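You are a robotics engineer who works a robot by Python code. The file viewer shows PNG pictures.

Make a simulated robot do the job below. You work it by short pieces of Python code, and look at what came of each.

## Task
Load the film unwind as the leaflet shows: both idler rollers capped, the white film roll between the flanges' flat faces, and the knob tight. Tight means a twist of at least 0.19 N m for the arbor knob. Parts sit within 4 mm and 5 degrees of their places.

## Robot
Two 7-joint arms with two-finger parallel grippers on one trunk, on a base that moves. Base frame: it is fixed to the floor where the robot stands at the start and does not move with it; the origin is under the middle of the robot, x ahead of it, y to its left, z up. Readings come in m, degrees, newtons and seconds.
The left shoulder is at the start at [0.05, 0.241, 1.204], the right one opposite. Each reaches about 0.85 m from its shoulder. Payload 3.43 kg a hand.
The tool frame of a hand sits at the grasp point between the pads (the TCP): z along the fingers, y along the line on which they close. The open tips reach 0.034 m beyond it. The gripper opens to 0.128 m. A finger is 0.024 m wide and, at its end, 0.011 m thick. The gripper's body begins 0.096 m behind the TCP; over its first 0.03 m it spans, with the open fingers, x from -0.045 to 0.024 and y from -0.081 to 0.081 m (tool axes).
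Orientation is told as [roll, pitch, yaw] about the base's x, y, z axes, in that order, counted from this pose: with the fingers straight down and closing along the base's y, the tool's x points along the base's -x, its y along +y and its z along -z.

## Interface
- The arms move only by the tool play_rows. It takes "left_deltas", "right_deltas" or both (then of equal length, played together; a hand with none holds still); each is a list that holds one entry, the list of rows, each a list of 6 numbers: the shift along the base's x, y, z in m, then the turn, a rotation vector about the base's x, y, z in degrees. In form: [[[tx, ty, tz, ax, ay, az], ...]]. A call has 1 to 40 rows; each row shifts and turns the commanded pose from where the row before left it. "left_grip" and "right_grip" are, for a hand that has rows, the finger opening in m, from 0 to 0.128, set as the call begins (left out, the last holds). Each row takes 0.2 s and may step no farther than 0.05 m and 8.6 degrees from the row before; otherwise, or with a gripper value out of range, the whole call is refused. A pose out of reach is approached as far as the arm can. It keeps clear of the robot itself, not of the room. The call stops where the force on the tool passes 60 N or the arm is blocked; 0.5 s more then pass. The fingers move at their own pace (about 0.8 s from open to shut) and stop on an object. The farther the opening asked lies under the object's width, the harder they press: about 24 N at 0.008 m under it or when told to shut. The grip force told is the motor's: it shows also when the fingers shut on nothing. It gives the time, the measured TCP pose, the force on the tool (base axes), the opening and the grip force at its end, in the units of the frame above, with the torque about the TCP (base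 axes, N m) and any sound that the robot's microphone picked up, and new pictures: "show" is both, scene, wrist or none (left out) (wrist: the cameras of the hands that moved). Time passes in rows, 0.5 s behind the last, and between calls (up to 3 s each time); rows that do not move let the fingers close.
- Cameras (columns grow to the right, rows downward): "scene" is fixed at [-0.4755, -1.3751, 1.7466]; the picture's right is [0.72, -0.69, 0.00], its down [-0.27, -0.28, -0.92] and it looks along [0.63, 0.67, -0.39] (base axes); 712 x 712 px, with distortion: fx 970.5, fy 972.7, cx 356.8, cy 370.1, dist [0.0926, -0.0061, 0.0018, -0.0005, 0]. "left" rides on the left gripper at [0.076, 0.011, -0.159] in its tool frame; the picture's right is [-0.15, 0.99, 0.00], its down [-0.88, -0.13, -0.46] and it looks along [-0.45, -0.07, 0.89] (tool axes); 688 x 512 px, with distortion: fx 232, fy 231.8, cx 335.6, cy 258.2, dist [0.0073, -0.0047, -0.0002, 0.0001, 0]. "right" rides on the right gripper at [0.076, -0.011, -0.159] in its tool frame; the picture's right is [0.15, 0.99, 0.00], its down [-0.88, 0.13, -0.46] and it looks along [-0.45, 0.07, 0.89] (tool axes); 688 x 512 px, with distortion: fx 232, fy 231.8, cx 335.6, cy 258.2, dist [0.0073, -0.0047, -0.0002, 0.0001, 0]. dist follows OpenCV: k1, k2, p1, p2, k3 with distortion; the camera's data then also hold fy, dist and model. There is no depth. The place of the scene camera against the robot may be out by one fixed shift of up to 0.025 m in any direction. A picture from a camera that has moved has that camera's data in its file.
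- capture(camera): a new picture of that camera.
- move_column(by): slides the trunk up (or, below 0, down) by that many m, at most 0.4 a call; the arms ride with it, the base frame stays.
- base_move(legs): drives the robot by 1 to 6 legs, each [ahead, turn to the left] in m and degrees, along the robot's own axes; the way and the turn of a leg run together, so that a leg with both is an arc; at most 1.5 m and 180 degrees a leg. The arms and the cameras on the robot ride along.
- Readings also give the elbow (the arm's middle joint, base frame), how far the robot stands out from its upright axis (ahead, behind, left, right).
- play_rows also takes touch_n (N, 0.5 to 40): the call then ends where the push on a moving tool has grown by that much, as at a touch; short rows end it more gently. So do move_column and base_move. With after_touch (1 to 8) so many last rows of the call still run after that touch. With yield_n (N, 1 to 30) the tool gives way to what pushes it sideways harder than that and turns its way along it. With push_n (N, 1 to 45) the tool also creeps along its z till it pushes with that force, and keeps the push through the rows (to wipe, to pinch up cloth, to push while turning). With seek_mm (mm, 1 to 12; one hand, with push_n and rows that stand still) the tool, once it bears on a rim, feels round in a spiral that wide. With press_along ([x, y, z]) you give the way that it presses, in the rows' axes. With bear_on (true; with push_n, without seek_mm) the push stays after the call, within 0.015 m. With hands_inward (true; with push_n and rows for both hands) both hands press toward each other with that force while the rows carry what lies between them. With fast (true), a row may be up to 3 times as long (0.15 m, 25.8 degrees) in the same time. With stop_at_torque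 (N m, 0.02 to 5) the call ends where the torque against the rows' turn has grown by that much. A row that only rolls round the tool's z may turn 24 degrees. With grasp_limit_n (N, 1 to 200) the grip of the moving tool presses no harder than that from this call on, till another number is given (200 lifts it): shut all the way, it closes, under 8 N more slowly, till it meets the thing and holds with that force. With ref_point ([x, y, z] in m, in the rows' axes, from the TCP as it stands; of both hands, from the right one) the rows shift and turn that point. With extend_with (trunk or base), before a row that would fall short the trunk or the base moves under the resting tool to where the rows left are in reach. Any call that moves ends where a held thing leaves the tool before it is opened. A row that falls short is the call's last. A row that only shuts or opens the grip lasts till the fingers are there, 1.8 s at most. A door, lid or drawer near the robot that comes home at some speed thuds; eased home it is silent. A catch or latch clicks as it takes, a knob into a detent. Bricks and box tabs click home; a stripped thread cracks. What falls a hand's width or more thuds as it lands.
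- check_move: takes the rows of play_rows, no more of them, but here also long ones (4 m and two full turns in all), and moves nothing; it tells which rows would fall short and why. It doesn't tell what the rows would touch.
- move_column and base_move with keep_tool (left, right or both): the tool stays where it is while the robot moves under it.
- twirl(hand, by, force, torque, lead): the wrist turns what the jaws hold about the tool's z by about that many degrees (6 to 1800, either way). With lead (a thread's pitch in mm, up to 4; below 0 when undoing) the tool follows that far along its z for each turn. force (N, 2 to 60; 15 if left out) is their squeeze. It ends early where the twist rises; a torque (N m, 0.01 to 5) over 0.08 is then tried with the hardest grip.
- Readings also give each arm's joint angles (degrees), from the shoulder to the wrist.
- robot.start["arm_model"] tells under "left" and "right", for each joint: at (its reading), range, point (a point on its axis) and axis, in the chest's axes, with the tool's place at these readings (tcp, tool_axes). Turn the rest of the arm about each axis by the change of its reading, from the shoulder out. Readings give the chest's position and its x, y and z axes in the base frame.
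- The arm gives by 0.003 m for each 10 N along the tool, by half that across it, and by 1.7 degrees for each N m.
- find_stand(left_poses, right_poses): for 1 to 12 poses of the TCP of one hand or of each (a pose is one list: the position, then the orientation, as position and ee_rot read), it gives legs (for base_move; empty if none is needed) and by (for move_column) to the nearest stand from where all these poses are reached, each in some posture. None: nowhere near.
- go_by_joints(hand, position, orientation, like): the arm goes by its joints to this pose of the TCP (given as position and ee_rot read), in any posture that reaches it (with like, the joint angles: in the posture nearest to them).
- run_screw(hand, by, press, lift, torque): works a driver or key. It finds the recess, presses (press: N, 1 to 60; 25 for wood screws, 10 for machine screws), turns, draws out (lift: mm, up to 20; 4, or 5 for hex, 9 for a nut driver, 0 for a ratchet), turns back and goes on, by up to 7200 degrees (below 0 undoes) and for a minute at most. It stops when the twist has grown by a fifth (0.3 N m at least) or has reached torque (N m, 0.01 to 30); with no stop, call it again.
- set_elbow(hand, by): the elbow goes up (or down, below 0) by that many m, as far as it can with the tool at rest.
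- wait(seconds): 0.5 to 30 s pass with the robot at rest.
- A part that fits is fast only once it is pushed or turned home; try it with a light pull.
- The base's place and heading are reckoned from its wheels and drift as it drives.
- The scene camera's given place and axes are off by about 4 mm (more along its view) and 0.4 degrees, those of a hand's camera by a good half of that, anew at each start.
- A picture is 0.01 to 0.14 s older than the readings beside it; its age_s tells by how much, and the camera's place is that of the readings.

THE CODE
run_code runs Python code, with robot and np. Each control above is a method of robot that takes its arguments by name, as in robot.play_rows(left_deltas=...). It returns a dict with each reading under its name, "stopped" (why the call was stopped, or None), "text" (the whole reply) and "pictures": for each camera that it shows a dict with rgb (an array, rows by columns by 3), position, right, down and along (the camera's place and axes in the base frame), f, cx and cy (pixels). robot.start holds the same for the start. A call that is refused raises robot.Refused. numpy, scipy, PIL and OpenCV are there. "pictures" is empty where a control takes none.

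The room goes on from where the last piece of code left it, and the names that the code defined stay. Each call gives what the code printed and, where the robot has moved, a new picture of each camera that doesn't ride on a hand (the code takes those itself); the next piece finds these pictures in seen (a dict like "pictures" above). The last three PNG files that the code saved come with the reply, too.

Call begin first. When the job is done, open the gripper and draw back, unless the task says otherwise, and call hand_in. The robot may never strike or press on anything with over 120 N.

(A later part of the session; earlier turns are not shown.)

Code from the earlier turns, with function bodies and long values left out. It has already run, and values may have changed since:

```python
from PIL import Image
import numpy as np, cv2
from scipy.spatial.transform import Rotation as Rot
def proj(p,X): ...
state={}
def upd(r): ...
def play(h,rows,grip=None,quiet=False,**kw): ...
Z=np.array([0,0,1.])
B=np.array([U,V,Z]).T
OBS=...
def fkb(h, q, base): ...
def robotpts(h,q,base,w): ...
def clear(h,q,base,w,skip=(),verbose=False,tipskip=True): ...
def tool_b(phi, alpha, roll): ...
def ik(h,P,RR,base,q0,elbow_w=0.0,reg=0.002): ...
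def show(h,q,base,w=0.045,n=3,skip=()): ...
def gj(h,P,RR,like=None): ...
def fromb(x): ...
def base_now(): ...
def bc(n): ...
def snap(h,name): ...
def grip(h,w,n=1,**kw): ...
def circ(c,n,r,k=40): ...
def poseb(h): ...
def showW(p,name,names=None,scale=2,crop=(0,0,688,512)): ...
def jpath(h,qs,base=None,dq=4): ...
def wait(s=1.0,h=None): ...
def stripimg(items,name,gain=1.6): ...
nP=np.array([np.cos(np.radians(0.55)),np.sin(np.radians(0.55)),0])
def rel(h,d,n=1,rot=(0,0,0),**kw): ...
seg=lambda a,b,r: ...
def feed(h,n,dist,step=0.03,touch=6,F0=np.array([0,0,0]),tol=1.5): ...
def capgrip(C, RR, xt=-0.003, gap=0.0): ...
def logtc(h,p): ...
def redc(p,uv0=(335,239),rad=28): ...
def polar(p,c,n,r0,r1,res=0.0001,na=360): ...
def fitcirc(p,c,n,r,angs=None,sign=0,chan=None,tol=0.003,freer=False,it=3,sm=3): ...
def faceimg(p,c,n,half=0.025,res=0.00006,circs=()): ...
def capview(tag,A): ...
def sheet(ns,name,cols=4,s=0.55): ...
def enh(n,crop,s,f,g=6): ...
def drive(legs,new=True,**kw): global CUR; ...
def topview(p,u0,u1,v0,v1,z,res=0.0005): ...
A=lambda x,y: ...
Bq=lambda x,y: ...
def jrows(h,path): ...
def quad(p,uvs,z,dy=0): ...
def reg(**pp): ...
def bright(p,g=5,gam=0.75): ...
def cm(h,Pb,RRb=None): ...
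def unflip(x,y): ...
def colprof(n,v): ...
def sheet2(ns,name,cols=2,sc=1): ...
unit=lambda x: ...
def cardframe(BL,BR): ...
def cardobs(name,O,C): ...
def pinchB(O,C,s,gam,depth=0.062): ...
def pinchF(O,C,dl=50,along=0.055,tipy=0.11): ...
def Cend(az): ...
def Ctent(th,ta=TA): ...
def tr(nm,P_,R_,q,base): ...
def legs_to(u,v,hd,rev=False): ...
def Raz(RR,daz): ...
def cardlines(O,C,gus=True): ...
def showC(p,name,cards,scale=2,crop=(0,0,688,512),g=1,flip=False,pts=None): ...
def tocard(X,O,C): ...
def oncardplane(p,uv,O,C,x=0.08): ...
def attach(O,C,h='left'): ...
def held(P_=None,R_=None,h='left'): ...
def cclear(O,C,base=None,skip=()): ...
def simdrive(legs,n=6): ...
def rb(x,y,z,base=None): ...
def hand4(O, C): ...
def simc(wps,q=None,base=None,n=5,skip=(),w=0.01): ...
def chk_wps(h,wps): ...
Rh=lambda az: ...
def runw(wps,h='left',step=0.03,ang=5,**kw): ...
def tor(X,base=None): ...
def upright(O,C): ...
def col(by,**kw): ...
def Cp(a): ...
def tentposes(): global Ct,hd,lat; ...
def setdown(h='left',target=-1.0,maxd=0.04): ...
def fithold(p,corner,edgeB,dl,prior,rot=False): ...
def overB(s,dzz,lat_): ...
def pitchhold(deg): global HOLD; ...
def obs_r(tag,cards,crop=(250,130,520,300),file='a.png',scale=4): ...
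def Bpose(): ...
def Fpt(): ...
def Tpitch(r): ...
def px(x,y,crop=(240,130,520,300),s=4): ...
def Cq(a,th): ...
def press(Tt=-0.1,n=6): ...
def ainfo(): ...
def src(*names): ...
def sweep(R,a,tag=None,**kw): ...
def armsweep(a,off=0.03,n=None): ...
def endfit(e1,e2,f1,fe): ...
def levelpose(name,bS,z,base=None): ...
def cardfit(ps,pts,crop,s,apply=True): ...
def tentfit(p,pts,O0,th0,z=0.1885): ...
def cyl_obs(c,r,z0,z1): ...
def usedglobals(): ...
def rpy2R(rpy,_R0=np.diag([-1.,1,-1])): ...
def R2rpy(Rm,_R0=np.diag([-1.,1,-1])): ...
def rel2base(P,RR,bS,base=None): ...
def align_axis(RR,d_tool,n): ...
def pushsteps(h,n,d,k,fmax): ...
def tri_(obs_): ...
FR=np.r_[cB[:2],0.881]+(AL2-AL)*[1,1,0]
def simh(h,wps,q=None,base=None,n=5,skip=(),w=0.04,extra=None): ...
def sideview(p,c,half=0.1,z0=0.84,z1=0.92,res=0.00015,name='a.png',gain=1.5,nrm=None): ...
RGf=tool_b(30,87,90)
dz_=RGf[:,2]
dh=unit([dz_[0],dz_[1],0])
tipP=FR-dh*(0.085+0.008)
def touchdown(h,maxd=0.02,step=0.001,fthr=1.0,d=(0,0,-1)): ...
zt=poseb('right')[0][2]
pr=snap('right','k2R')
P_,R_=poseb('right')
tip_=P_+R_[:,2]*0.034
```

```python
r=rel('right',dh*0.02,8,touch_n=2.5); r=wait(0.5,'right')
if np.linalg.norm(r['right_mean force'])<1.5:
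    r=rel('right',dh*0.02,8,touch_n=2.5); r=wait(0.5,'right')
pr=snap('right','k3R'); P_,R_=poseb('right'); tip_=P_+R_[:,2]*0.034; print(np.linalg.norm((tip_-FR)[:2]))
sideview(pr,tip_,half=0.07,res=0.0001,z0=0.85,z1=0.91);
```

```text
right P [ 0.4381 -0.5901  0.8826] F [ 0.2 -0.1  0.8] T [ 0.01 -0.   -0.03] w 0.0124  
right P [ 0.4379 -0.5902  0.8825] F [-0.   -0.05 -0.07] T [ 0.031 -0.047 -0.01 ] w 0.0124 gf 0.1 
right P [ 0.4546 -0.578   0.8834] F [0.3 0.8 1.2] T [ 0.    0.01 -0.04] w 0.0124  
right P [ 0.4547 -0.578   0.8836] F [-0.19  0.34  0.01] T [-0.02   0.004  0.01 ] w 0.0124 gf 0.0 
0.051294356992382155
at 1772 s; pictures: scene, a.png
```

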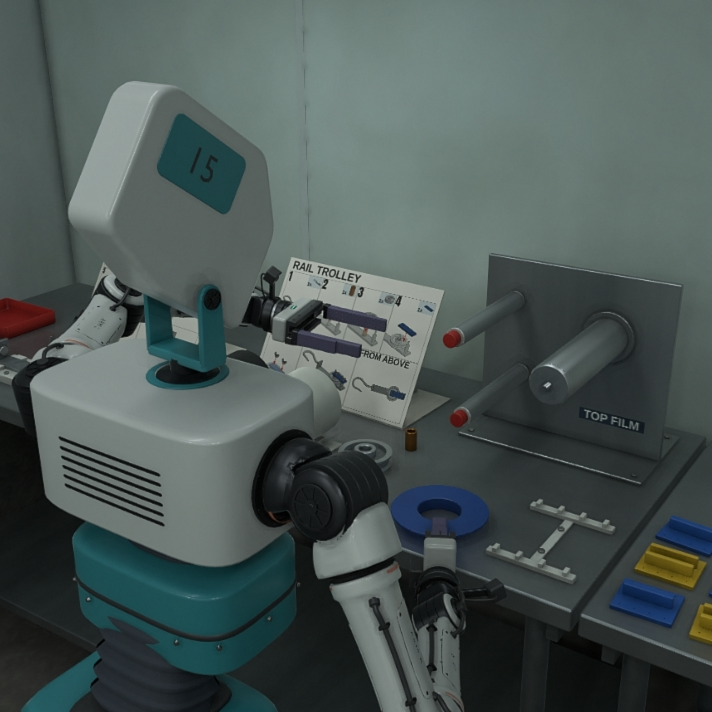

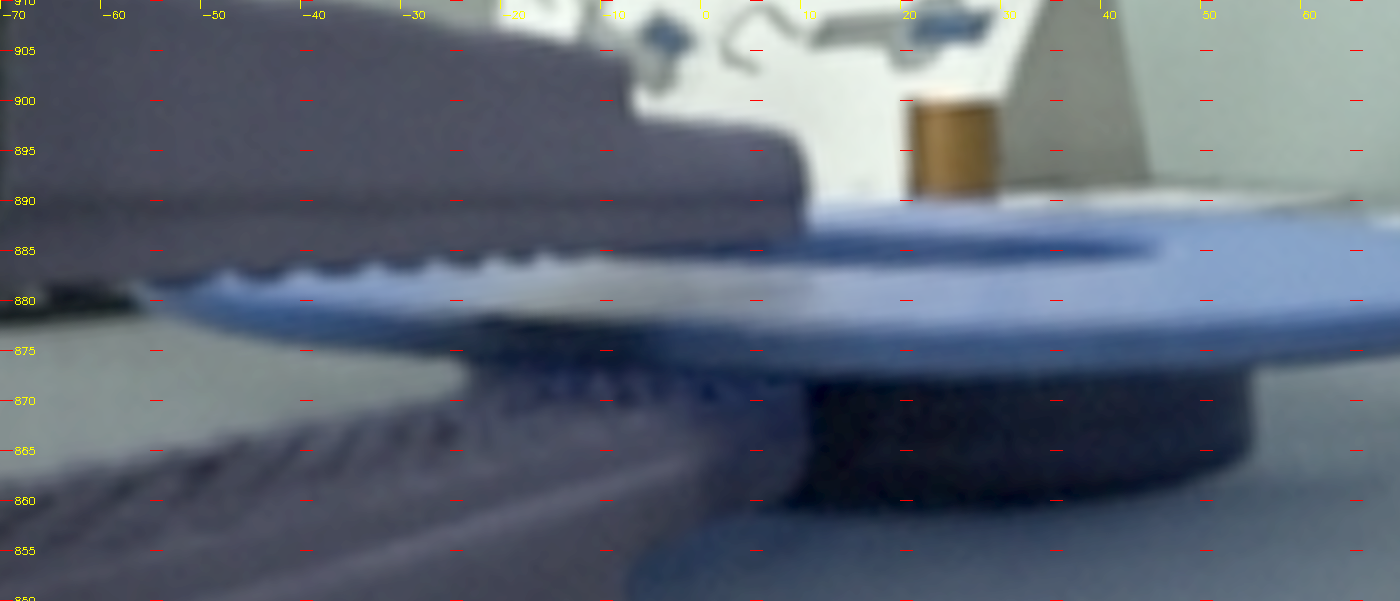

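```python
r=rel('right',[0,0,0.0015],1)
r=grip('right',0.0,n=5,quiet=True); r=wait(0.5,'right')
r=rel('right',[0,0,0.04],8); r=wait(0.8,'right')
P_,R_=poseb('right'); ps=snap('scene','k4S'); pr=snap('right','k4R'); pl=snap('left','k4L')
flO=np.array([0,-0.002,0.034+0.0513]); flN=np.array([0,1.,0])   # centre of the flat face, and the way the hub points (tool axes)
def flfit(p,c,n,verbose=True,tol=0.005,r0=0.0385):
    c1,r1,e1=fitcirc(p,c,n,r0,freer=True,tol=tol)
    if verbose: print('bore',np.round(c1,4),round(r1,4),round(e1,4))
    return c1
cs=flfit(ps,P_+R_@flO,R_@flN); print(R_.T@(cs-P_))
Image.fromarray(cv2.resize(np.ascontiguousarray(bright(ps,1.4,0.8)[440:600,360:520]),None,fx=6,fy=6,interpolation=cv2.INTER_CUBIC)).save('a.png')
showC(pr,'b.png',[],scale=4,crop=(240,90,440,330),g=1.3,pts=circ(P_+R_@flO,R_@flN,0.085))
```

```text
right P [ 0.4551 -0.5792  0.8846] F [-0.6  0.5 -0.1] T [ 0.01 -0.01  0.02] w 0.0124  
right P [ 0.4562 -0.5775  0.8858] F [0.2  0.37 2.47] T [ 0.17  -0.404  0.01 ] w 0.0047 gf 24.0 
right P [ 0.4541 -0.5802  0.9242] F [-0.1 -0.8 -2. ] T [-0.08  0.11 -0.04] w 0.0047  
right P [ 0.4541 -0.5804  0.924 ] F [-0.05 -0.3  -1.58] T [-0.088  0.162 -0.01 ] w 0.0047 gf 24.2 
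bore [ 0.5291 -0.5384  0.921 ] 0.0378 0.0005
[ 0.0006 -0.002   0.086 ]
at 1777 s; pictures: scene, a.png, b.png
```

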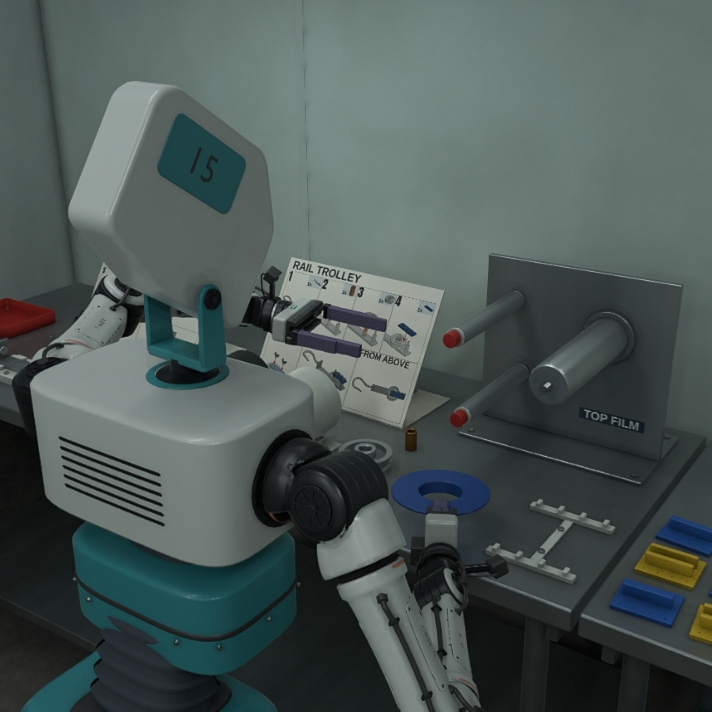

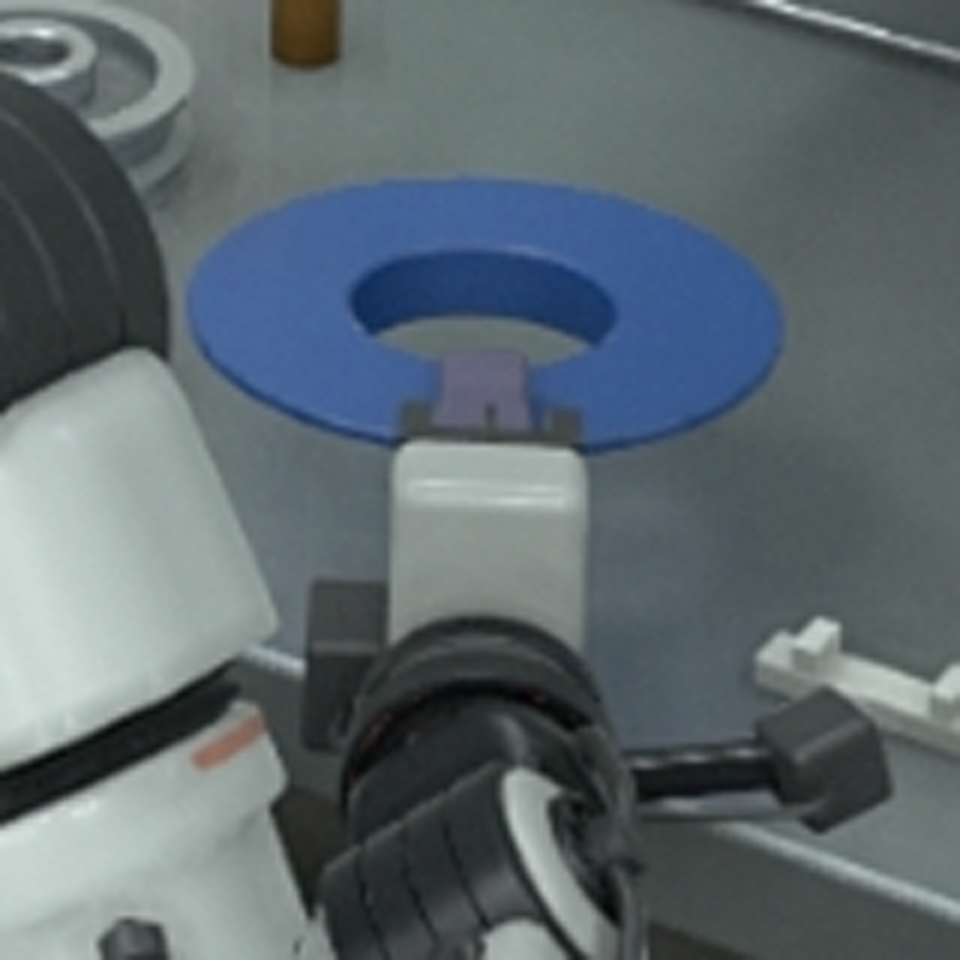

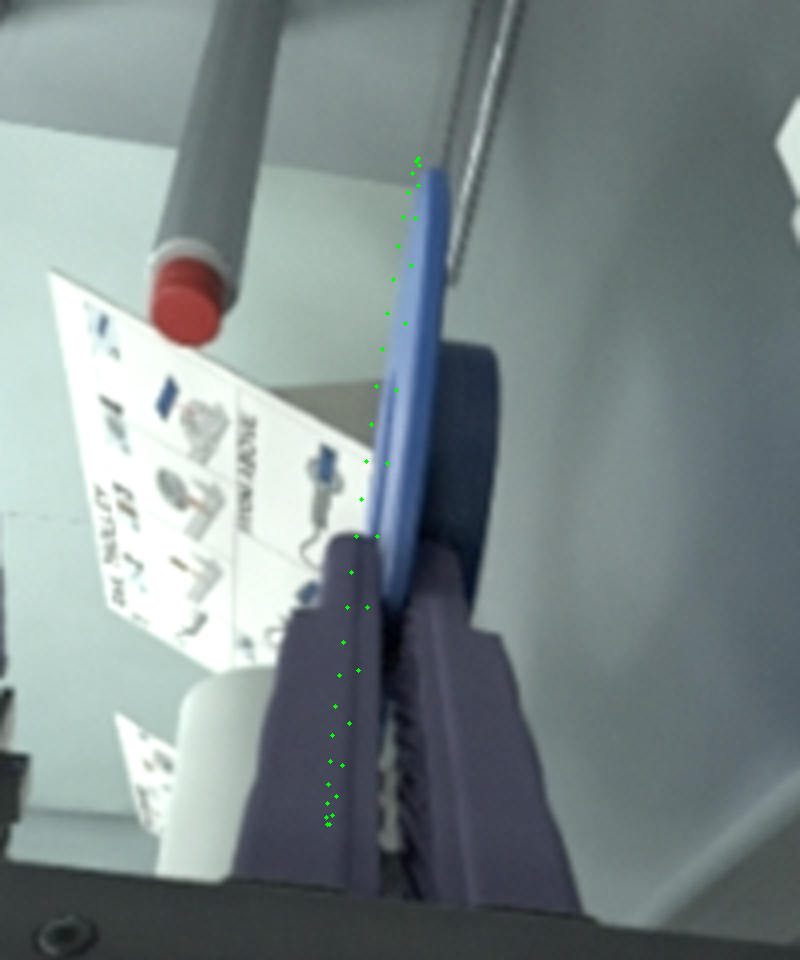

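```python
OBS.pop('flR')
flO=np.array([0.0006,-0.0024,0.086])
ARE=np.array([0.662,-0.665,1.1015])
th=np.linspace(0,2*np.pi,24,endpoint=False)
FLP=np.vstack([flO+np.c_[np.cos(th)*r_,np.full(24,y_),np.sin(th)*r_] for r_,y_ in [(0.085,0),(0.047,0.022)]])
def flpose(t,al,A=None):
    RR=tool_b(90.55,al,0); return (ARE if A is None else A)+nP*t-RR@flO,RR
for bs in [(0.10,-0.62,0),(0.12,-0.7,20),(0.13,-0.72,35)]:
  for al in [90,60,40]:
    print(bs,al); q=np.array([90,35,-120,50,45,70,-120.])
    for t in [-0.04,0.08,0.16,0.235]:
        P_,RR=flpose(t,al); q,e,a=ik('right',P_,RR,bs+(1.2,),q); print('  ',t,round(e,4),round(a,1),end=''); show('right',q,bs+(1.2,),0.005,n=2,skip=('arbor',))
```

```text
(0.1, -0.62, 0) 90
   -0.04 0.0 0.0   [ 102.   46. -130.   77.   28.   70. -120.] elb [ 0.3729 -1.0747  1.2351] [('table', 0.19, 'wrist'), ('pinL', 0.232, 'tip')]
   0.08 0.003 1.0   [  83.   15. -124.    8.   33.   98. -102.] elb [ 0.45   -0.9251  1.1507] [('plate', 0.141, 'body'), ('table', 0.189, 'wrist')]
   0.16 0.0354 12.0   [  84.   14. -124.    7.   34.   86. -100.] elb [ 0.452  -0.9186  1.1558] [('plate', 0.12, 'body'), ('table', 0.2, 'wrist')]
   0.235 0.067 22.1   [  85.   12. -124.    7.   34.   74. -100.] elb [ 0.4541 -0.9102  1.1599] [('plate', 0.078, 'tip'), ('table', 0.208, 'wrist')]
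(0.1, -0.62, 0) 60
   -0.04 0.0 0.0   [ 131.   36. -147.   81.   14.   62.  -98.] elb [ 0.3557 -1.0357  1.354 ] [('pinU', 0.218, 'tip'), ('plate', 0.241, 'body')]
   0.08 0.0 0.0   [ 105.   15. -141.   23.   19.   89.  -93.] elb [ 0.4465 -0.9295  1.2624] [('plate', 0.123, 'body'), ('pinU', 0.213, 'tip')]
   0.16 0.0307 10.4   [  98.    9. -140.    7.   19.   85.  -90.] elb [ 0.4569 -0.8993  1.2288] [('plate', 0.096, 'body'), ('pinU', 0.207, 'tip')]
   0.235 0.0628 20.7   [  97.    8. -140.    7.   20.   74.  -91.] elb [ 0.458  -0.8929  1.2246] [('plate', 0.076, 'tip'), ('pinU', 0.204, 'tip')]
(0.1, -0.62, 0) 40
   -0.04 0.0 0.0   [ 139.   25. -147.   78.    1.   65.  -81.] elb [ 0.3516 -0.9817  1.4033] [('pinU', 0.204, 'tip'), ('pinL', 0.239, 'tip')]
   0.08 0.0013 0.4   [ 107.    3. -143.    8.    3.   97.  -82.] elb [ 0.4511 -0.8677  1.2762] [('plate', 0.124, 'body'), ('pinU', 0.198, 'tip')]
   0.16 0.034 11.5   [ 105.    3. -141.    7.    2.   85.  -83.] elb [ 0.4531 -0.8667  1.2676] [('plate', 0.098, 'body'), ('pinU', 0.195, 'tip')]
   0.235 0.0657 21.7   [ 104.    3. -141.    7.    2.   74.  -84.] elb [ 0.4549 -0.8641  1.2591] [('plate', 0.077, 'body'), ('pinU', 0.194, 'tip')]
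(0.12, -0.7, 20) 90
   -0.04 0.0 0.0   [ 103.   81. -122.  106.   14.   49. -117.] elb [ 0.4142 -1.1729  1.2034] [('table', 0.19, 'wrist'), ('pinL', 0.232, 'tip')]
   0.08 0.0 0.0   [  96.   62. -119.   73.   21.   64. -114.] elb [ 0.4918 -1.1037  1.2071] [('plate', 0.137, 'body'), ('table', 0.189, 'wrist')]
   0.16 0.0 0.0   [  88.   44. -116.   37.   24.   81. -107.] elb [ 0.5399 -1.0183  1.1829] [('plate', 0.078, 'body'), ('table', 0.189, 'wrist')]
   0.235 0.0223 7.6   [  82.   30. -114.    8.   26.   86. -100.] elb [ 0.5545 -0.9456  1.1537] [('plate', 0.04, 'finger'), ('table', 0.196, 'wrist')]
(0.12, -0.7, 20) 60
   -0.04 0.0 0.0   [ 148.   71. -147.  110.  -22.   46.  -66.] elb [ 0.4162 -1.1576  1.2846] [('pinU', 0.218, 'tip'), ('plate', 0.241, 'body')]
   0.08 0.0 0.0   [ 126.   55. -135.   77.   -8.   58.  -81.] elb [ 0.485  -1.0862  1.299 ] [('plate', 0.123, 'body'), ('pinU', 0.213, 'tip')]
   0.16 0.0 0.0   [ 111.   41. -129.   43.   -1.   74.  -86.] elb [ 0.5339 -1.0083  1.2765] [('plate', 0.05, 'body'), ('pinU', 0.213, 'tip')]
   0.235 0.0188 6.4   [  98.   26. -116.    8.   -7.   86.  -87.] elb [ 0.5583 -0.9254  1.2296] [('plate', 0.036, 'body'), ('pinU', 0.21, 'tip')]
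(0.12, -0.7, 20) 40
   -0.04 0.0 0.0   [ 154.   52. -147.  104.  -27.   54.  -51.] elb [ 0.4272 -1.0966  1.373 ] [('pinU', 0.204, 'tip'), ('pinL', 0.239, 'tip')]
   0.08 0.0 0.0   [ 134.   41. -139.   71.  -19.   66.  -65.] elb [ 0.49   -1.0287  1.3563] [('plate', 0.122, 'body'), ('pinU', 0.198, 'tip')]
   0.16 0.0 0.0   [ 116.   28. -134.   33.  -14.   83.  -74.] elb [ 0.5369 -0.9445  1.3126] [('plate', 0.046, 'body'), ('pinU', 0.198, 'tip')]
   0.235 0.0244 8.2   [ 106.   19. -125.    8.  -19.   86.  -78.] elb [ 0.5517 -0.892   1.2694] [('plate', 0.027, 'body'), ('pinU', 0.198, 'tip')]
(0.13, -0.72, 35) 90
   -0.04 0.0 0.0   [  81.  107. -103.  118.   12.   47. -118.] elb [ 0.4214 -1.1785  1.2078] [('table', 0.19, 'wrist'), ('pinL', 0.232, 'tip')]
   0.08 0.0 0.0   [  83.   90. -101.   90.   12.   58. -112.] elb [ 0.5018 -1.1326  1.1939] [('plate', 0.137, 'body'), ('table', 0.189, 'wrist')]
   0.16 0.0 0.0   [  83.   76. -100.   65.   13.   69. -108.] elb [ 0.5542 -1.0793  1.1845] [('plate', 0.078, 'body'), ('table', 0.189, 'wrist')]
   0.235 0.0001 0.0   [  79.   52.  -99.   18.   15.   91. -102.] elb [ 0.6077 -0.9641  1.1574] [('plate', 0.018, 'finger'), ('wall', 0.185, 'body')]
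(0.13, -0.72, 35) 60
   -0.04 0.0 0.0   [ 91. 104. -78. 123. -44.  54. -46.] elb [ 0.4385 -1.1714  1.2035] [('pinU', 0.218, 'tip'), ('plate', 0.241, 'body')]
   0.08 0.0 0.0   [ 90.  88. -79.  94. -42.  63. -57.] elb [ 0.5132 -1.1232  1.2038] [('plate', 0.123, 'body'), ('pinU', 0.213, 'tip')]
   0.16 0.0 0.0   [ 90.  74. -78.  69. -41.  72. -65.] elb [ 0.5611 -1.0708  1.2048] [('plate', 0.05, 'body'), ('pinU', 0.213, 'tip')]
   0.235 0.0 0.0   [ 94.  55. -79.  31. -42.  86. -77.] elb [ 0.6067 -0.977   1.2172] [('plate', 0.018, 'finger'), ('wall', 0.186, 'body')]
(0.13, -0.72, 35) 40
   -0.04 0.0 0.0   [124.  86. -96. 118. -60.  76. -20.] elb [ 0.5142 -1.1214  1.2211] [('pinU', 0.204, 'tip'), ('pinL', 0.239, 'tip')]
   0.08 0.0 0.0   [118.  75. -98.  89. -58.  78. -38.] elb [ 0.5521 -1.0772  1.2456] [('plate', 0.122, 'body'), ('pinU', 0.198, 'tip')]
   0.16 0.0 0.0   [113.  63. -98.  64. -54.  82. -52.] elb [ 0.5825 -1.0237  1.2606] [('plate', 0.046, 'body'), ('pinU', 0.198, 'tip')]
   0.235 0.0001 0.0   [107.  39. -96.  14. -52.  95. -74.] elb [ 0.6109 -0.8975  1.2739] [('plate', 0.018, 'finger'), ('wall', 0.186, 'body')]
at 1777 s; pictures: none, as the robot has not moved
```

```python
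bS=(0.13,-0.72,45.0,1.2)
q=np.array([75,110,-95,115,10,50,-115.])
for t in [-0.08,0.0,0.12,0.24]:
    P_,RR=flpose(t,90); q,e,a=ik('right',P_,RR,bS,q); print('  ',t,round(e,4),round(a,1),end=''); show('right',q,bS,0.005,n=2,skip=('arbor',))
r=rel('right',[0,0,0.09],6)
r=drive([[-0.25,0]]); b=base_now()
P1,R1=rel2base(*flpose(-0.08,90),bS); print(tor(P1))
P_,R_=poseb('right'); rv=Rot.from_matrix(R1@R_.T).as_rotvec(); print(np.degrees(rv))
w=[((P_+P1)/2+[0.05,0,0],Rot.from_rotvec(rv/2).as_matrix()@R_),(P1,R1)]
q=simh('right',w,w=0.005,extra=FLP); chk_wps('right',w)
for q0 in ([75,110,-95,115,10,50,-115.],[20,60,-40,120,0,30,-130.],[-30,60,0,130,0,0,-100.]):
    q,e,a=ik('right',P1,R1,b,np.array(q0)); print(np.round(q),e,np.round(tor(fkb('right',q,b)[2][3]),2))
```

```text
-0.08 0.0 0.0   [  77.  130. -107.  129.   13.   52. -124.] elb [ 0.3822 -1.1601  1.2372] [('table', 0.191, 'wrist'), ('pinL', 0.243, 'tip')]
   0.0 0.0 0.0   [  78.  119. -103.  113.   14.   55. -119.] elb [ 0.4429 -1.146   1.2223] [('table', 0.19, 'wrist'), ('plate', 0.211, 'body')]
   0.12 0.0 0.0   [  80.  100. -101.   84.   14.   65. -112.] elb [ 0.5282 -1.0991  1.2028] [('plate', 0.104, 'body'), ('table', 0.189, 'wrist')]
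   0.24 0.0 0.0   [  78.   73. -100.   35.   17.   86. -105.] elb [ 0.6156 -0.9877  1.1735] [('plate', 0.013, 'finger'), ('wall', 0.18, 'body')]
right P [ 0.4555 -0.5787  1.0144] F [ 0.3  0.5 -1.8] T [-0.08  0.13  0.03] w 0.0047  
stand 87 [-0.2741 -0.442  -0.0459  1.1999] None  [0.743, 0.28, 0.469, 0.523]
[ 0.2995 -0.3443  1.1009]
[-70.3139 -57.0223  14.677 ]
[ 0.166 -0.683  1.057] arm ('table', 0.304, 'body') load ('table', 0.172) e 0.0 [-34.  60.  14. 131. -18.   9. -60.] elb [-0.29 -0.95  1.06]
[ 0.025 -0.787  1.101] arm ('table', 0.357, 'body') load ('table', 0.249) e 0.0 [-60.  36.  61. 129. -30.  57. -81.] elb [-0.43 -0.88  1.07]
every row is in reach
[  77.  130. -107.  129.   13.   52. -124.] 2.7676972933249604e-06 [-0.13 -0.49  1.24]
[  40.  127.  -90.  129.   38.   62. -150.] 8.493772329044051e-06 [-0.06 -0.5   1.33]
[-66.  38.  62. 129. -24.  55. -87.] 1.1489045149224374e-05 [-0.16 -0.45  1.1 ]
at 1781 s; pictures: scene
```

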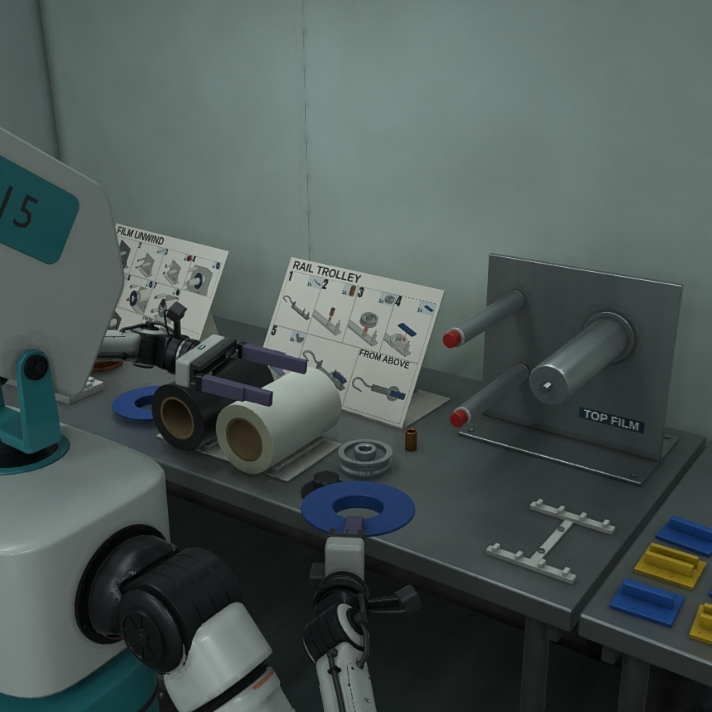

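```python
wi=[flpose(t,90) for t in (-0.04,0.0,0.08,0.16,0.24)]
for q0 in ([-60,36,61,129,-30,57,-81.],[0,75,0,129,0,50,-110.],[77,130,-107,129,13,52,-124.]):
    q,e,a=ik('right',*flpose(-0.08,90),bS,np.array(q0)); print('start',np.round(q)); simh('right',wi,q=q,base=bS,w=0.005,skip=('arbor',),n=3)
RLo=tool_b(-50,88,0); PLo=np.array([0.45,-0.45,1.12])
ql,e,a=ik('left',PLo,RLo,bS,np.array([60,60,-100,110,30,70,-118.])); print(e,a); show('left',ql,bS,0.128)
PLc,RLc=rel2base(PLo+[-0.02,0.05,0.22],RLo,bS); print(tor(PLc))
simh('left',[((poseb('left')[0]+PLc)/2+[0,0.05,0.03],poseb('left')[1]),(PLc,RLc)],w=0.128)
```

```text
start [-60.  35.  61. 129. -30.  57. -81.]
[ 0.625 -0.751  1.101] arm ('table', 0.153, 'elbow') load  e 0.0 [-56.  42.  60. 121. -29.  58. -81.] elb [ 0.37 -1.14  1.07]
[ 0.665 -0.751  1.101] arm ('table', 0.149, 'elbow') load  e 0.0 [-52.  48.  57. 113. -27.  59. -82.] elb [ 0.4  -1.13  1.07]
[ 0.745 -0.75   1.101] arm ('plate', 0.137, 'body') load  e 0.0 [-43.  61.  48.  95. -22.  63. -86.] elb [ 0.47 -1.11  1.09]
[ 0.825 -0.749  1.101] arm ('plate', 0.078, 'body') load  e 0.0 [-23.  76.  23.  72. -11.  69. -95.] elb [ 0.54 -1.08  1.13]
[ 0.905 -0.749  1.101] arm ('plate', 0.013, 'finger') load  e 0.0 [ 41.  65. -14.  35. -35.  89. -90.] elb [ 0.61 -0.98  1.11]
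start [-63.  37.  62. 129. -27.  56. -84.]
[ 0.625 -0.751  1.101] arm ('table', 0.165, 'elbow') load  e 0.0 [-60.  44.  60. 121. -26.  56. -84.] elb [ 0.37 -1.14  1.08]
[ 0.665 -0.751  1.101] arm ('table', 0.162, 'elbow') load  e 0.0 [-56.  50.  58. 113. -24.  57. -85.] elb [ 0.41 -1.14  1.09]
[ 0.745 -0.75   1.101] arm ('plate', 0.137, 'body') load  e 0.0 [-47.  63.  50.  95. -19.  62. -89.] elb [ 0.48 -1.11  1.1 ]
[ 0.825 -0.749  1.101] arm ('plate', 0.078, 'body') load  e 0.0 [ -32.   80.   25.   72.   -3.   69. -100.] elb [ 0.55 -1.08  1.15]
[ 0.905 -0.749  1.101] arm ('plate', 0.018, 'finger') load  e 0.0053 [ -66.  116.    0.   43.   63.   92. -119.] elb [ 0.63 -0.96  1.24]
start [  77.  130. -107.  129.   12.   52. -124.]
[ 0.625 -0.751  1.101] arm ('table', 0.191, 'wrist') load  e 0.0 [  78.  125. -105.  121.   13.   53. -122.] elb [ 0.41 -1.15  1.23]
[ 0.665 -0.751  1.101] arm ('table', 0.19, 'wrist') load  e 0.0 [  78.  119. -103.  113.   14.   55. -119.] elb [ 0.44 -1.15  1.22]
[ 0.745 -0.75   1.101] arm ('plate', 0.137, 'body') load  e 0.0 [  79.  107. -101.   95.   14.   61. -115.] elb [ 0.5  -1.12  1.21]
[ 0.825 -0.749  1.101] arm ('plate', 0.078, 'body') load  e 0.0 [  80.   93. -100.   72.   15.   70. -110.] elb [ 0.56 -1.07  1.2 ]
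[ 0.905 -0.749  1.101] arm ('plate', 0.013, 'finger') load  e 0.0 [  78.   73. -100.   35.   17.   86. -105.] elb [ 0.62 -0.99  1.17]
2.9078230792745546e-06 0.002463691409519036
   [  91.   45. -105.  107.   14.   35. -111.] elb [ 0.0139 -0.2041  1.2005] [('pinU', 0.147, 'tip'), ('white', 0.159, 'body'), ('pinL', 0.191, 'tip')]
[0.4384 0.0141 1.34  ]
[ 0.275 -0.309  1.261] arm ('white', 0.145, 'body') load  e 0.0 [ 129.   52. -132.   88.   22.   50.  -95.] elb [-0.06  0.03  1.32]
[ 0.164 -0.428  1.34 ] arm ('white', 0.31, 'body') load  e 0.0 [ 133.   44. -122.   97.   29.   51.  -92.] elb [-0.04  0.    1.35]
at 1781 s; pictures: none, as the robot has not moved
```

```python
r=runw([((poseb('left')[0]+PLc)/2+[0,0.05,0.03],poseb('left')[1]),(PLc,RLc)],h='left')
qT,e,a=ik('right',P1,R1,b,np.array([77,130,-107,129,13,52,-124.]))
for q in jpath('right',[state['right_joint angles'],qT],dq=12):
    P_,R_=fkb('right',q,b)[:2]; X=P_+FLP@R_.T; o={n_:f_(X).min() for n_,f_ in OBS.items()}; k=min(o,key=o.get)
    YL=robotpts('left',np.array(state['left_joint angles']),b,0.128)[0]; dl_=(np.linalg.norm(X[:,None]-YL[None,:,:3],axis=2)-YL[None,:,3]).min()
    print(np.round(q),np.round(tor(P_),2),np.round(tor(P_+R_@flO),2),k,round(o[k],2),'left',round(dl_,2))
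```

```text
[ 124.   54. -123.   87.   15.   49.  -90.] elb [-0.0553  0.0373  1.2989] [('white', 0.285, 'body'), ('black', 0.329, 'body')]
   [ 127.   46. -114.   96.   21.   49.  -86.] elb [-0.038   0.0068  1.3329] [('white', 0.395, 'wrist'), ('black', 0.437, 'wrist')]
[  8.  55. -35. 131.  -2. -13. -58.] [ 0.46 -0.1   1.03] [ 0.53 -0.04  1.03] table 0.19 left 0.29
[ 18.  66. -45. 131.   0.  -4. -67.] [ 0.44 -0.1   1.02] [ 0.49 -0.03  1.02] table 0.21 left 0.27
[ 27.  76. -55. 130.   2.   5. -77.] [ 0.42 -0.12  1.02] [ 0.46 -0.05  1.01] table 0.23 left 0.26
[ 37.  87. -66. 130.   4.  15. -86.] [ 0.4  -0.16  1.02] [ 0.44 -0.09  1.  ] table 0.24 left 0.27
[ 47.  98. -76. 130.   6.  24. -96.] [ 0.39 -0.21  1.03] [ 0.43 -0.14  1.01] table 0.26 left 0.27
[  57.  109.  -86.  129.    8.   33. -105.] [ 0.36 -0.26  1.05] [ 0.41 -0.19  1.03] table 0.28 left 0.28
[  67.  120.  -96.  129.   10.   43. -115.] [ 0.34 -0.31  1.07] [ 0.39 -0.24  1.06] table 0.31 left 0.28
[  77.  130. -107.  129.   12.   52. -124.] [ 0.3  -0.34  1.1 ] [ 0.36 -0.28  1.1 ] table 0.34 left 0.28
at 1785 s; pictures: scene
```

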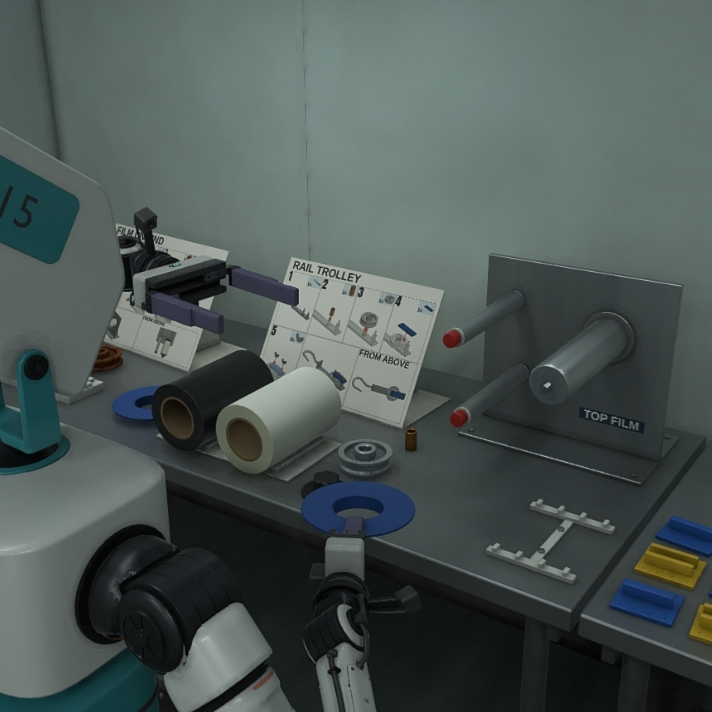

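```python
r=gj('right',fromb(P1),B@R1,like=qT); r=wait(0.5,'right')
LOAD={'right':FLP,'left':None}
def simdrive2(legs,n=4):
    b_=np.array(base_now()); qq={h:np.array(state[h+'_joint angles']) for h in('left','right')}
    for d_,a_ in legs:
        for i in range(n):
            hm=np.radians(b_[2]+a_/n/2); b_=b_+[d_/n*np.cos(hm),d_/n*np.sin(hm),a_/n,0]; s=''
            for h in qq:
                o=clear(h,qq[h],tuple(b_),state[h+'_gripper_width']); k=min(o,key=lambda n_:o[n_][0]); s+=' | %s %s %.2f %s'%(h[0],k,o[k][0],o[k][1])
                if LOAD[h] is not None:
                    P_,R_=fkb(h,qq[h],tuple(b_))[:2]; X=P_+LOAD[h]@R_.T; o={n_:f_(X).min() for n_,f_ in OBS.items()}; k=min(o,key=o.get); s+=' load %s %.3f'%(k,o[k])
            print(np.round(b_[:3],2),s)
L=legs_to(0.13,-0.72,45); print(L); simdrive2(L)
pr=snap('right','k5R'); P_,R_=poseb('right'); showC(pr,'b.png',[],scale=4,crop=(240,90,440,330),g=1.3,pts=circ(P_+R_@flO,R_@flN,0.085))
```

```text
code360:2: UserWarning: Gimbal lock detected. Setting third angle to zero since it is not possible to uniquely determine all angles.
  r=gj('right',fromb(P1),B@R1,like=qT); r=wait(0.5,'right')
right p [0.1891, -0.7343, 1.1003] rot [109.6, 89.7, -13.0] F [-0.3, -0.3, -2.3] T [-0.14, 0.12, 0.0] w 0.0047 gf 24.3 J [77.2, 130.2, -107.1, 128.5, 12.3, 51.5, -124.5]
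  | stops so far: 2
right P [ 0.0238 -0.7876  1.1004] F [ 0.06 -0.21 -1.93] T [-0.13   0.109 -0.01 ] w 0.0047 gf 23.9 
[[0, -34.25187436412173], [0.490980053774447, 0], [0, 79.29779005567411]]
[-0.28 -0.44 -8.61]  | l white 0.39 wrist | r table 0.53 body load table 0.378
[ -0.28  -0.44 -17.17]  | l white 0.40 wrist | r cut 0.49 elbow load table 0.419
[ -0.28  -0.44 -25.73]  | l white 0.40 elbow | r cut 0.44 elbow load table 0.467
[ -0.28  -0.44 -34.3 ]  | l white 0.38 elbow | r cut 0.40 elbow load table 0.522
[ -0.17  -0.51 -34.3 ]  | l white 0.33 elbow | r cut 0.48 elbow load table 0.430
[ -0.07  -0.58 -34.3 ]  | l arbor 0.26 wrist | r table 0.56 body load table 0.343
[  0.03  -0.65 -34.3 ]  | l arbor 0.20 wrist | r table 0.47 body load table 0.264
[  0.13  -0.72 -34.3 ]  | l pinU 0.14 elbow | r table 0.38 box load table 0.199
[  0.13  -0.72 -14.47]  | l arbor 0.17 box | r table 0.25 box load table 0.157
[ 0.13 -0.72  5.35]  | l pinU 0.17 box | r table 0.20 box load table 0.156
[ 0.13 -0.72 25.18]  | l pinU 0.19 finger | r table 0.19 wrist load arbor 0.074
[ 0.13 -0.72 45.  ]  | l pinU 0.26 tip | r arbor 0.06 tip load arbor 0.055
at 1790 s; pictures: scene, b.png
```

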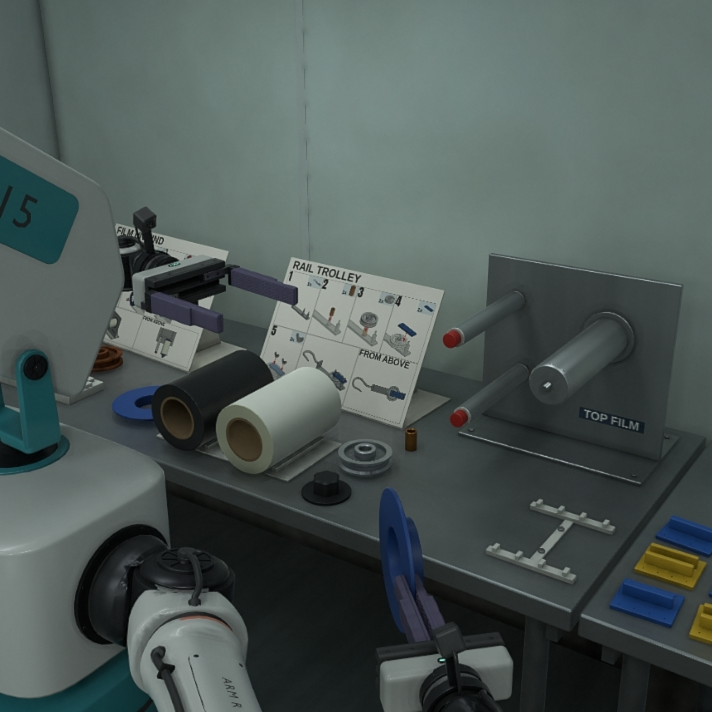

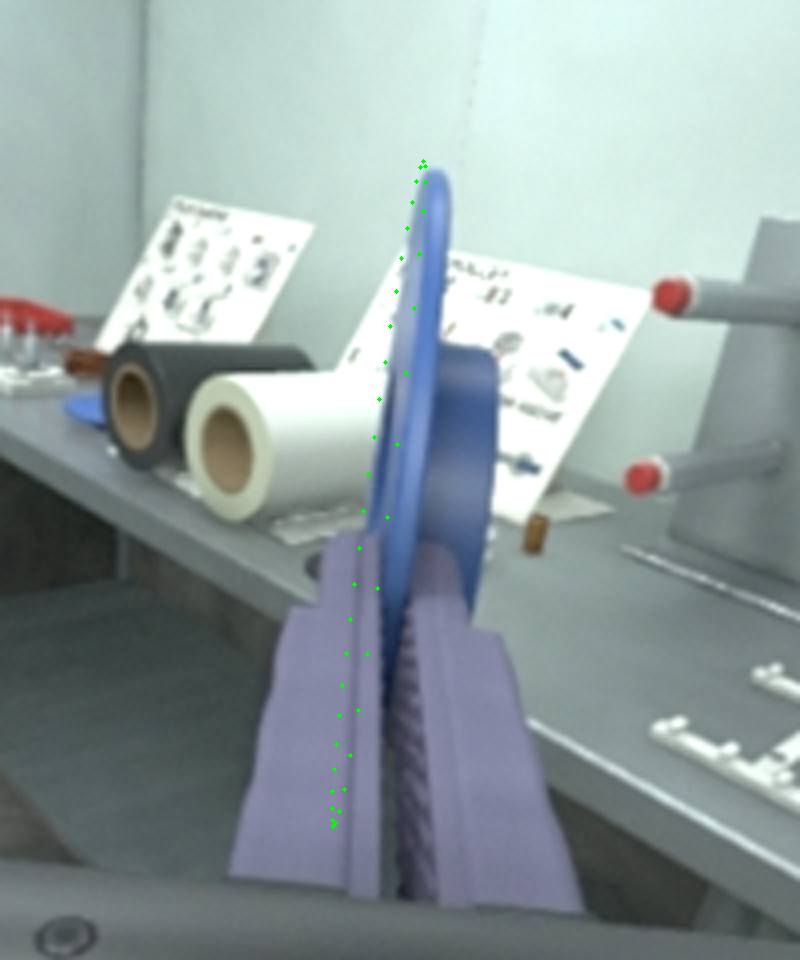

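```python
r=drive(L[:2]); b=base_now(); r=drive([[0,float(28-b[2])]])
pr=snap('right','k6R'); pl=snap('left','k6L'); showW(pr,'a.png'); showW(pl,'b.png')
```

```text
stand 88 [  0.1228  -0.7291 -35.9958   1.2009] None  [0.531, 0.28, 0.52, 0.569]
stand 89 [ 0.1232 -0.7291 28.0639  1.2009] None  [0.531, 0.28, 0.521, 0.569]
at 1798 s; pictures: scene, a.png, b.png
```

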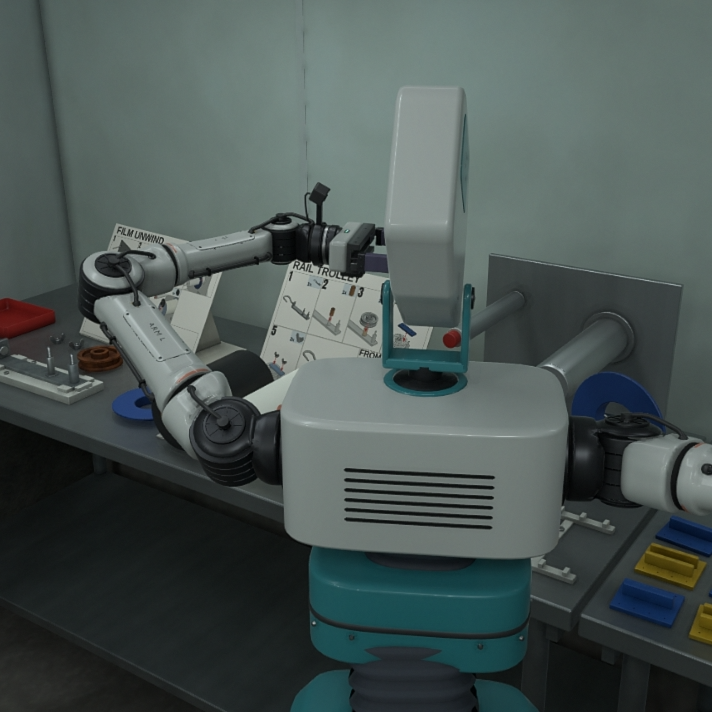

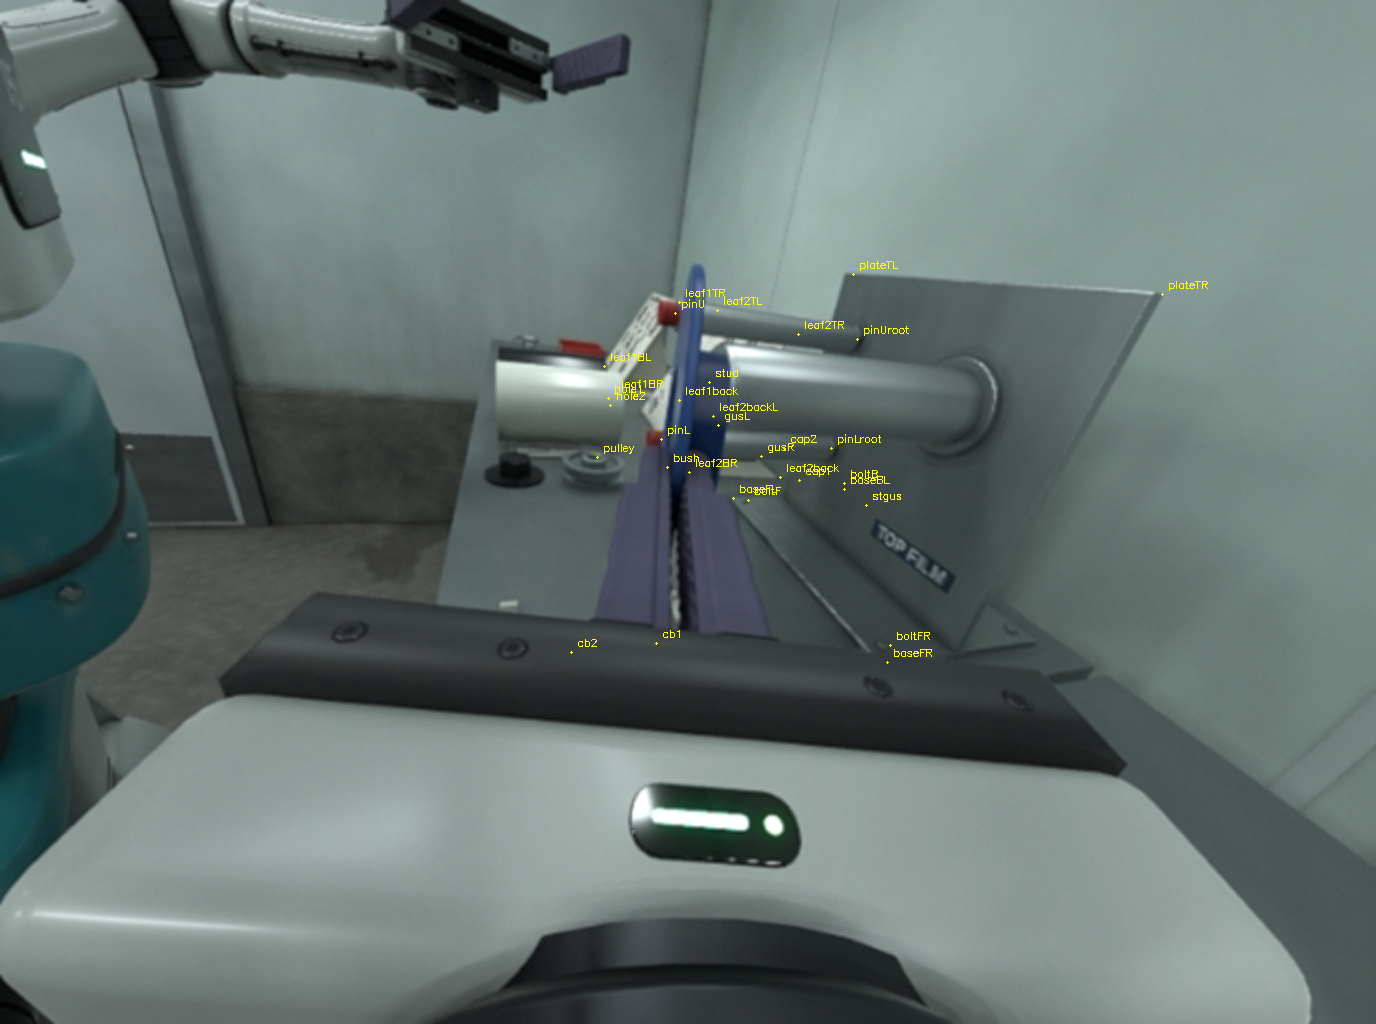

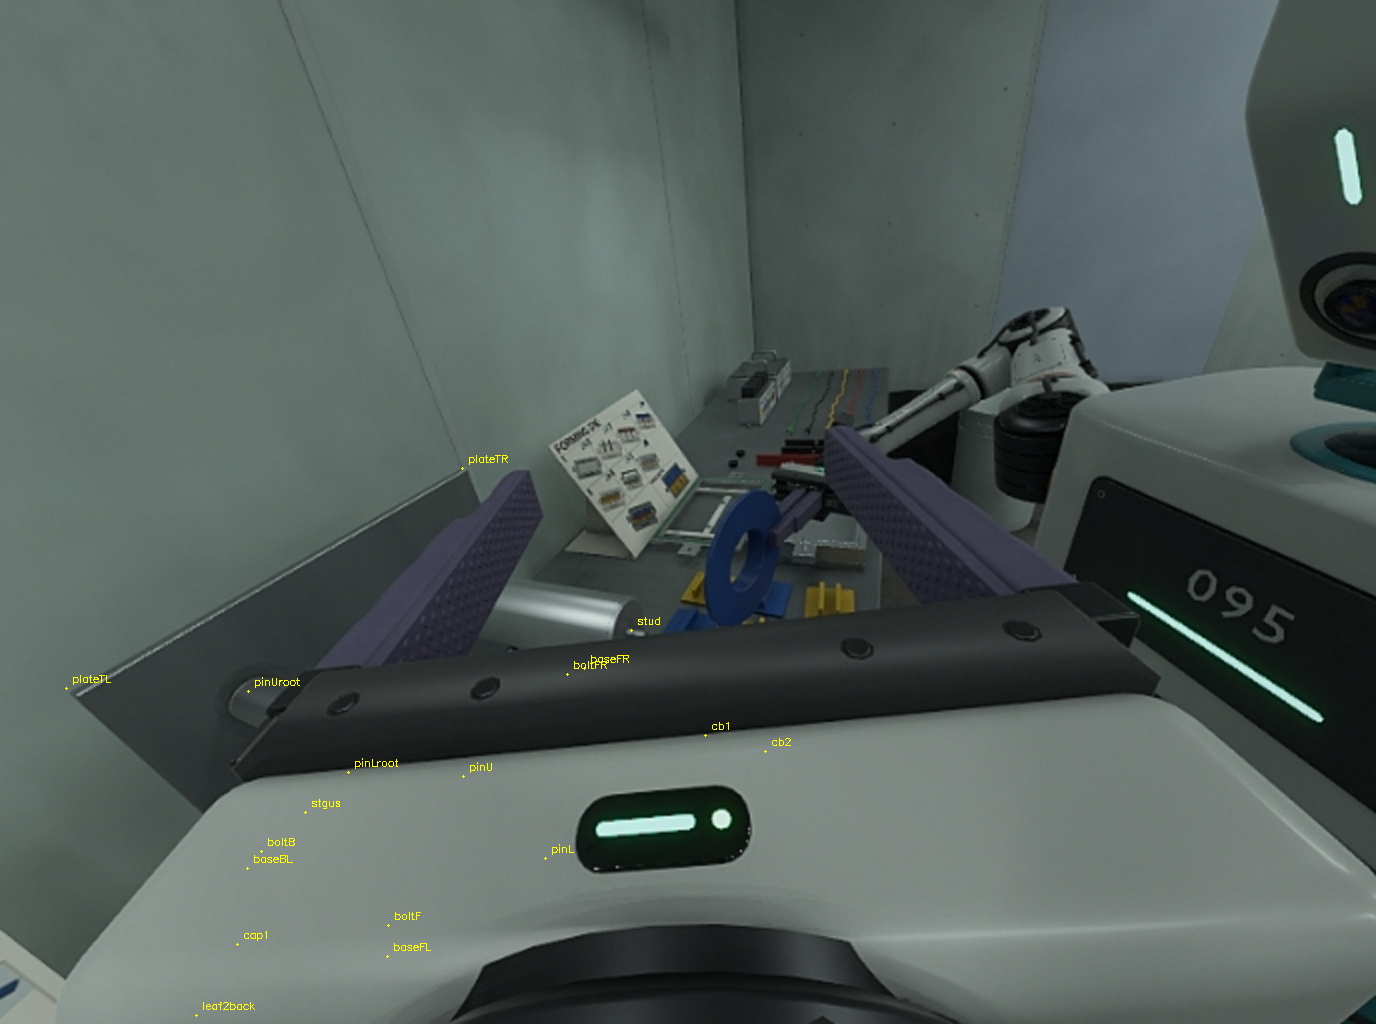

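```python
reg(k6R=dict(plateTL=(846,273),plateTR=(1157,292),pulley=(594,457),boltFR=(883,645)),k6L=dict(plateTL=(72,695),plateTR=(467,469),stud=(643,633)))
b=base_now(); simdrive2([[0,44-b[2]]],2); r=drive([[0,float(44-b[2])]])
RLo=tool_b(-30,88,0); PLo=np.array([0.45,-0.545,1.07])
w=[(PLo+[-0.02,0.02,0.13],RLo),(PLo,RLo)]; simh('left',w,w=0.128); chk_wps('left',w)
r=runw(w,h='left')
pr=snap('right','k7R'); pl=snap('left','k7L'); showW(pr,'a.png'); showW(pl,'b.png')
```

```text
stand 89 [ 0.0007 -0.028 ] -0.6786737184075761 rms 0.93 (0.13301129798821748, -0.7256041705251034, 27.807362856817633, 1.2009)
[ 0.13 -0.73 35.9 ]  | l pinU 0.21 tip | r arbor 0.12 tip load arbor 0.040
[ 0.13 -0.73 44.  ]  | l pinU 0.25 tip | r arbor 0.07 tip load arbor 0.051
stand 90 [ 0.1332 -0.7258 43.7864  1.2009] None  [0.531, 0.28, 0.521, 0.57]
[ 0.43  -0.525  1.2  ] arm ('pinU', 0.179, 'tip') load  e 0.0 [  90.   50.  -88.  139.   13.  -16. -102.] elb [ 0.   -0.21  1.2 ]
[ 0.45  -0.545  1.07 ] arm ('pinU', 0.161, 'tip') load  e 0.0 [  58.   43.  -85.  132.  -10.  -14. -109.] elb [ 0.02 -0.23  1.07]
every row is in reach
   [  87.   50.  -84.  139.   21.  -17. -110.] elb [ 0.0037 -0.2072  1.1907] [('pinU', 0.179, 'tip'), ('arbor', 0.244, 'tip')]
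   [  56.   43.  -83.  131.   -4.  -13. -116.] elb [ 0.0116 -0.2367  1.0677] [('pinU', 0.163, 'tip'), ('pinL', 0.166, 'tip')]
at 1802 s; pictures: scene, a.png, b.png
```

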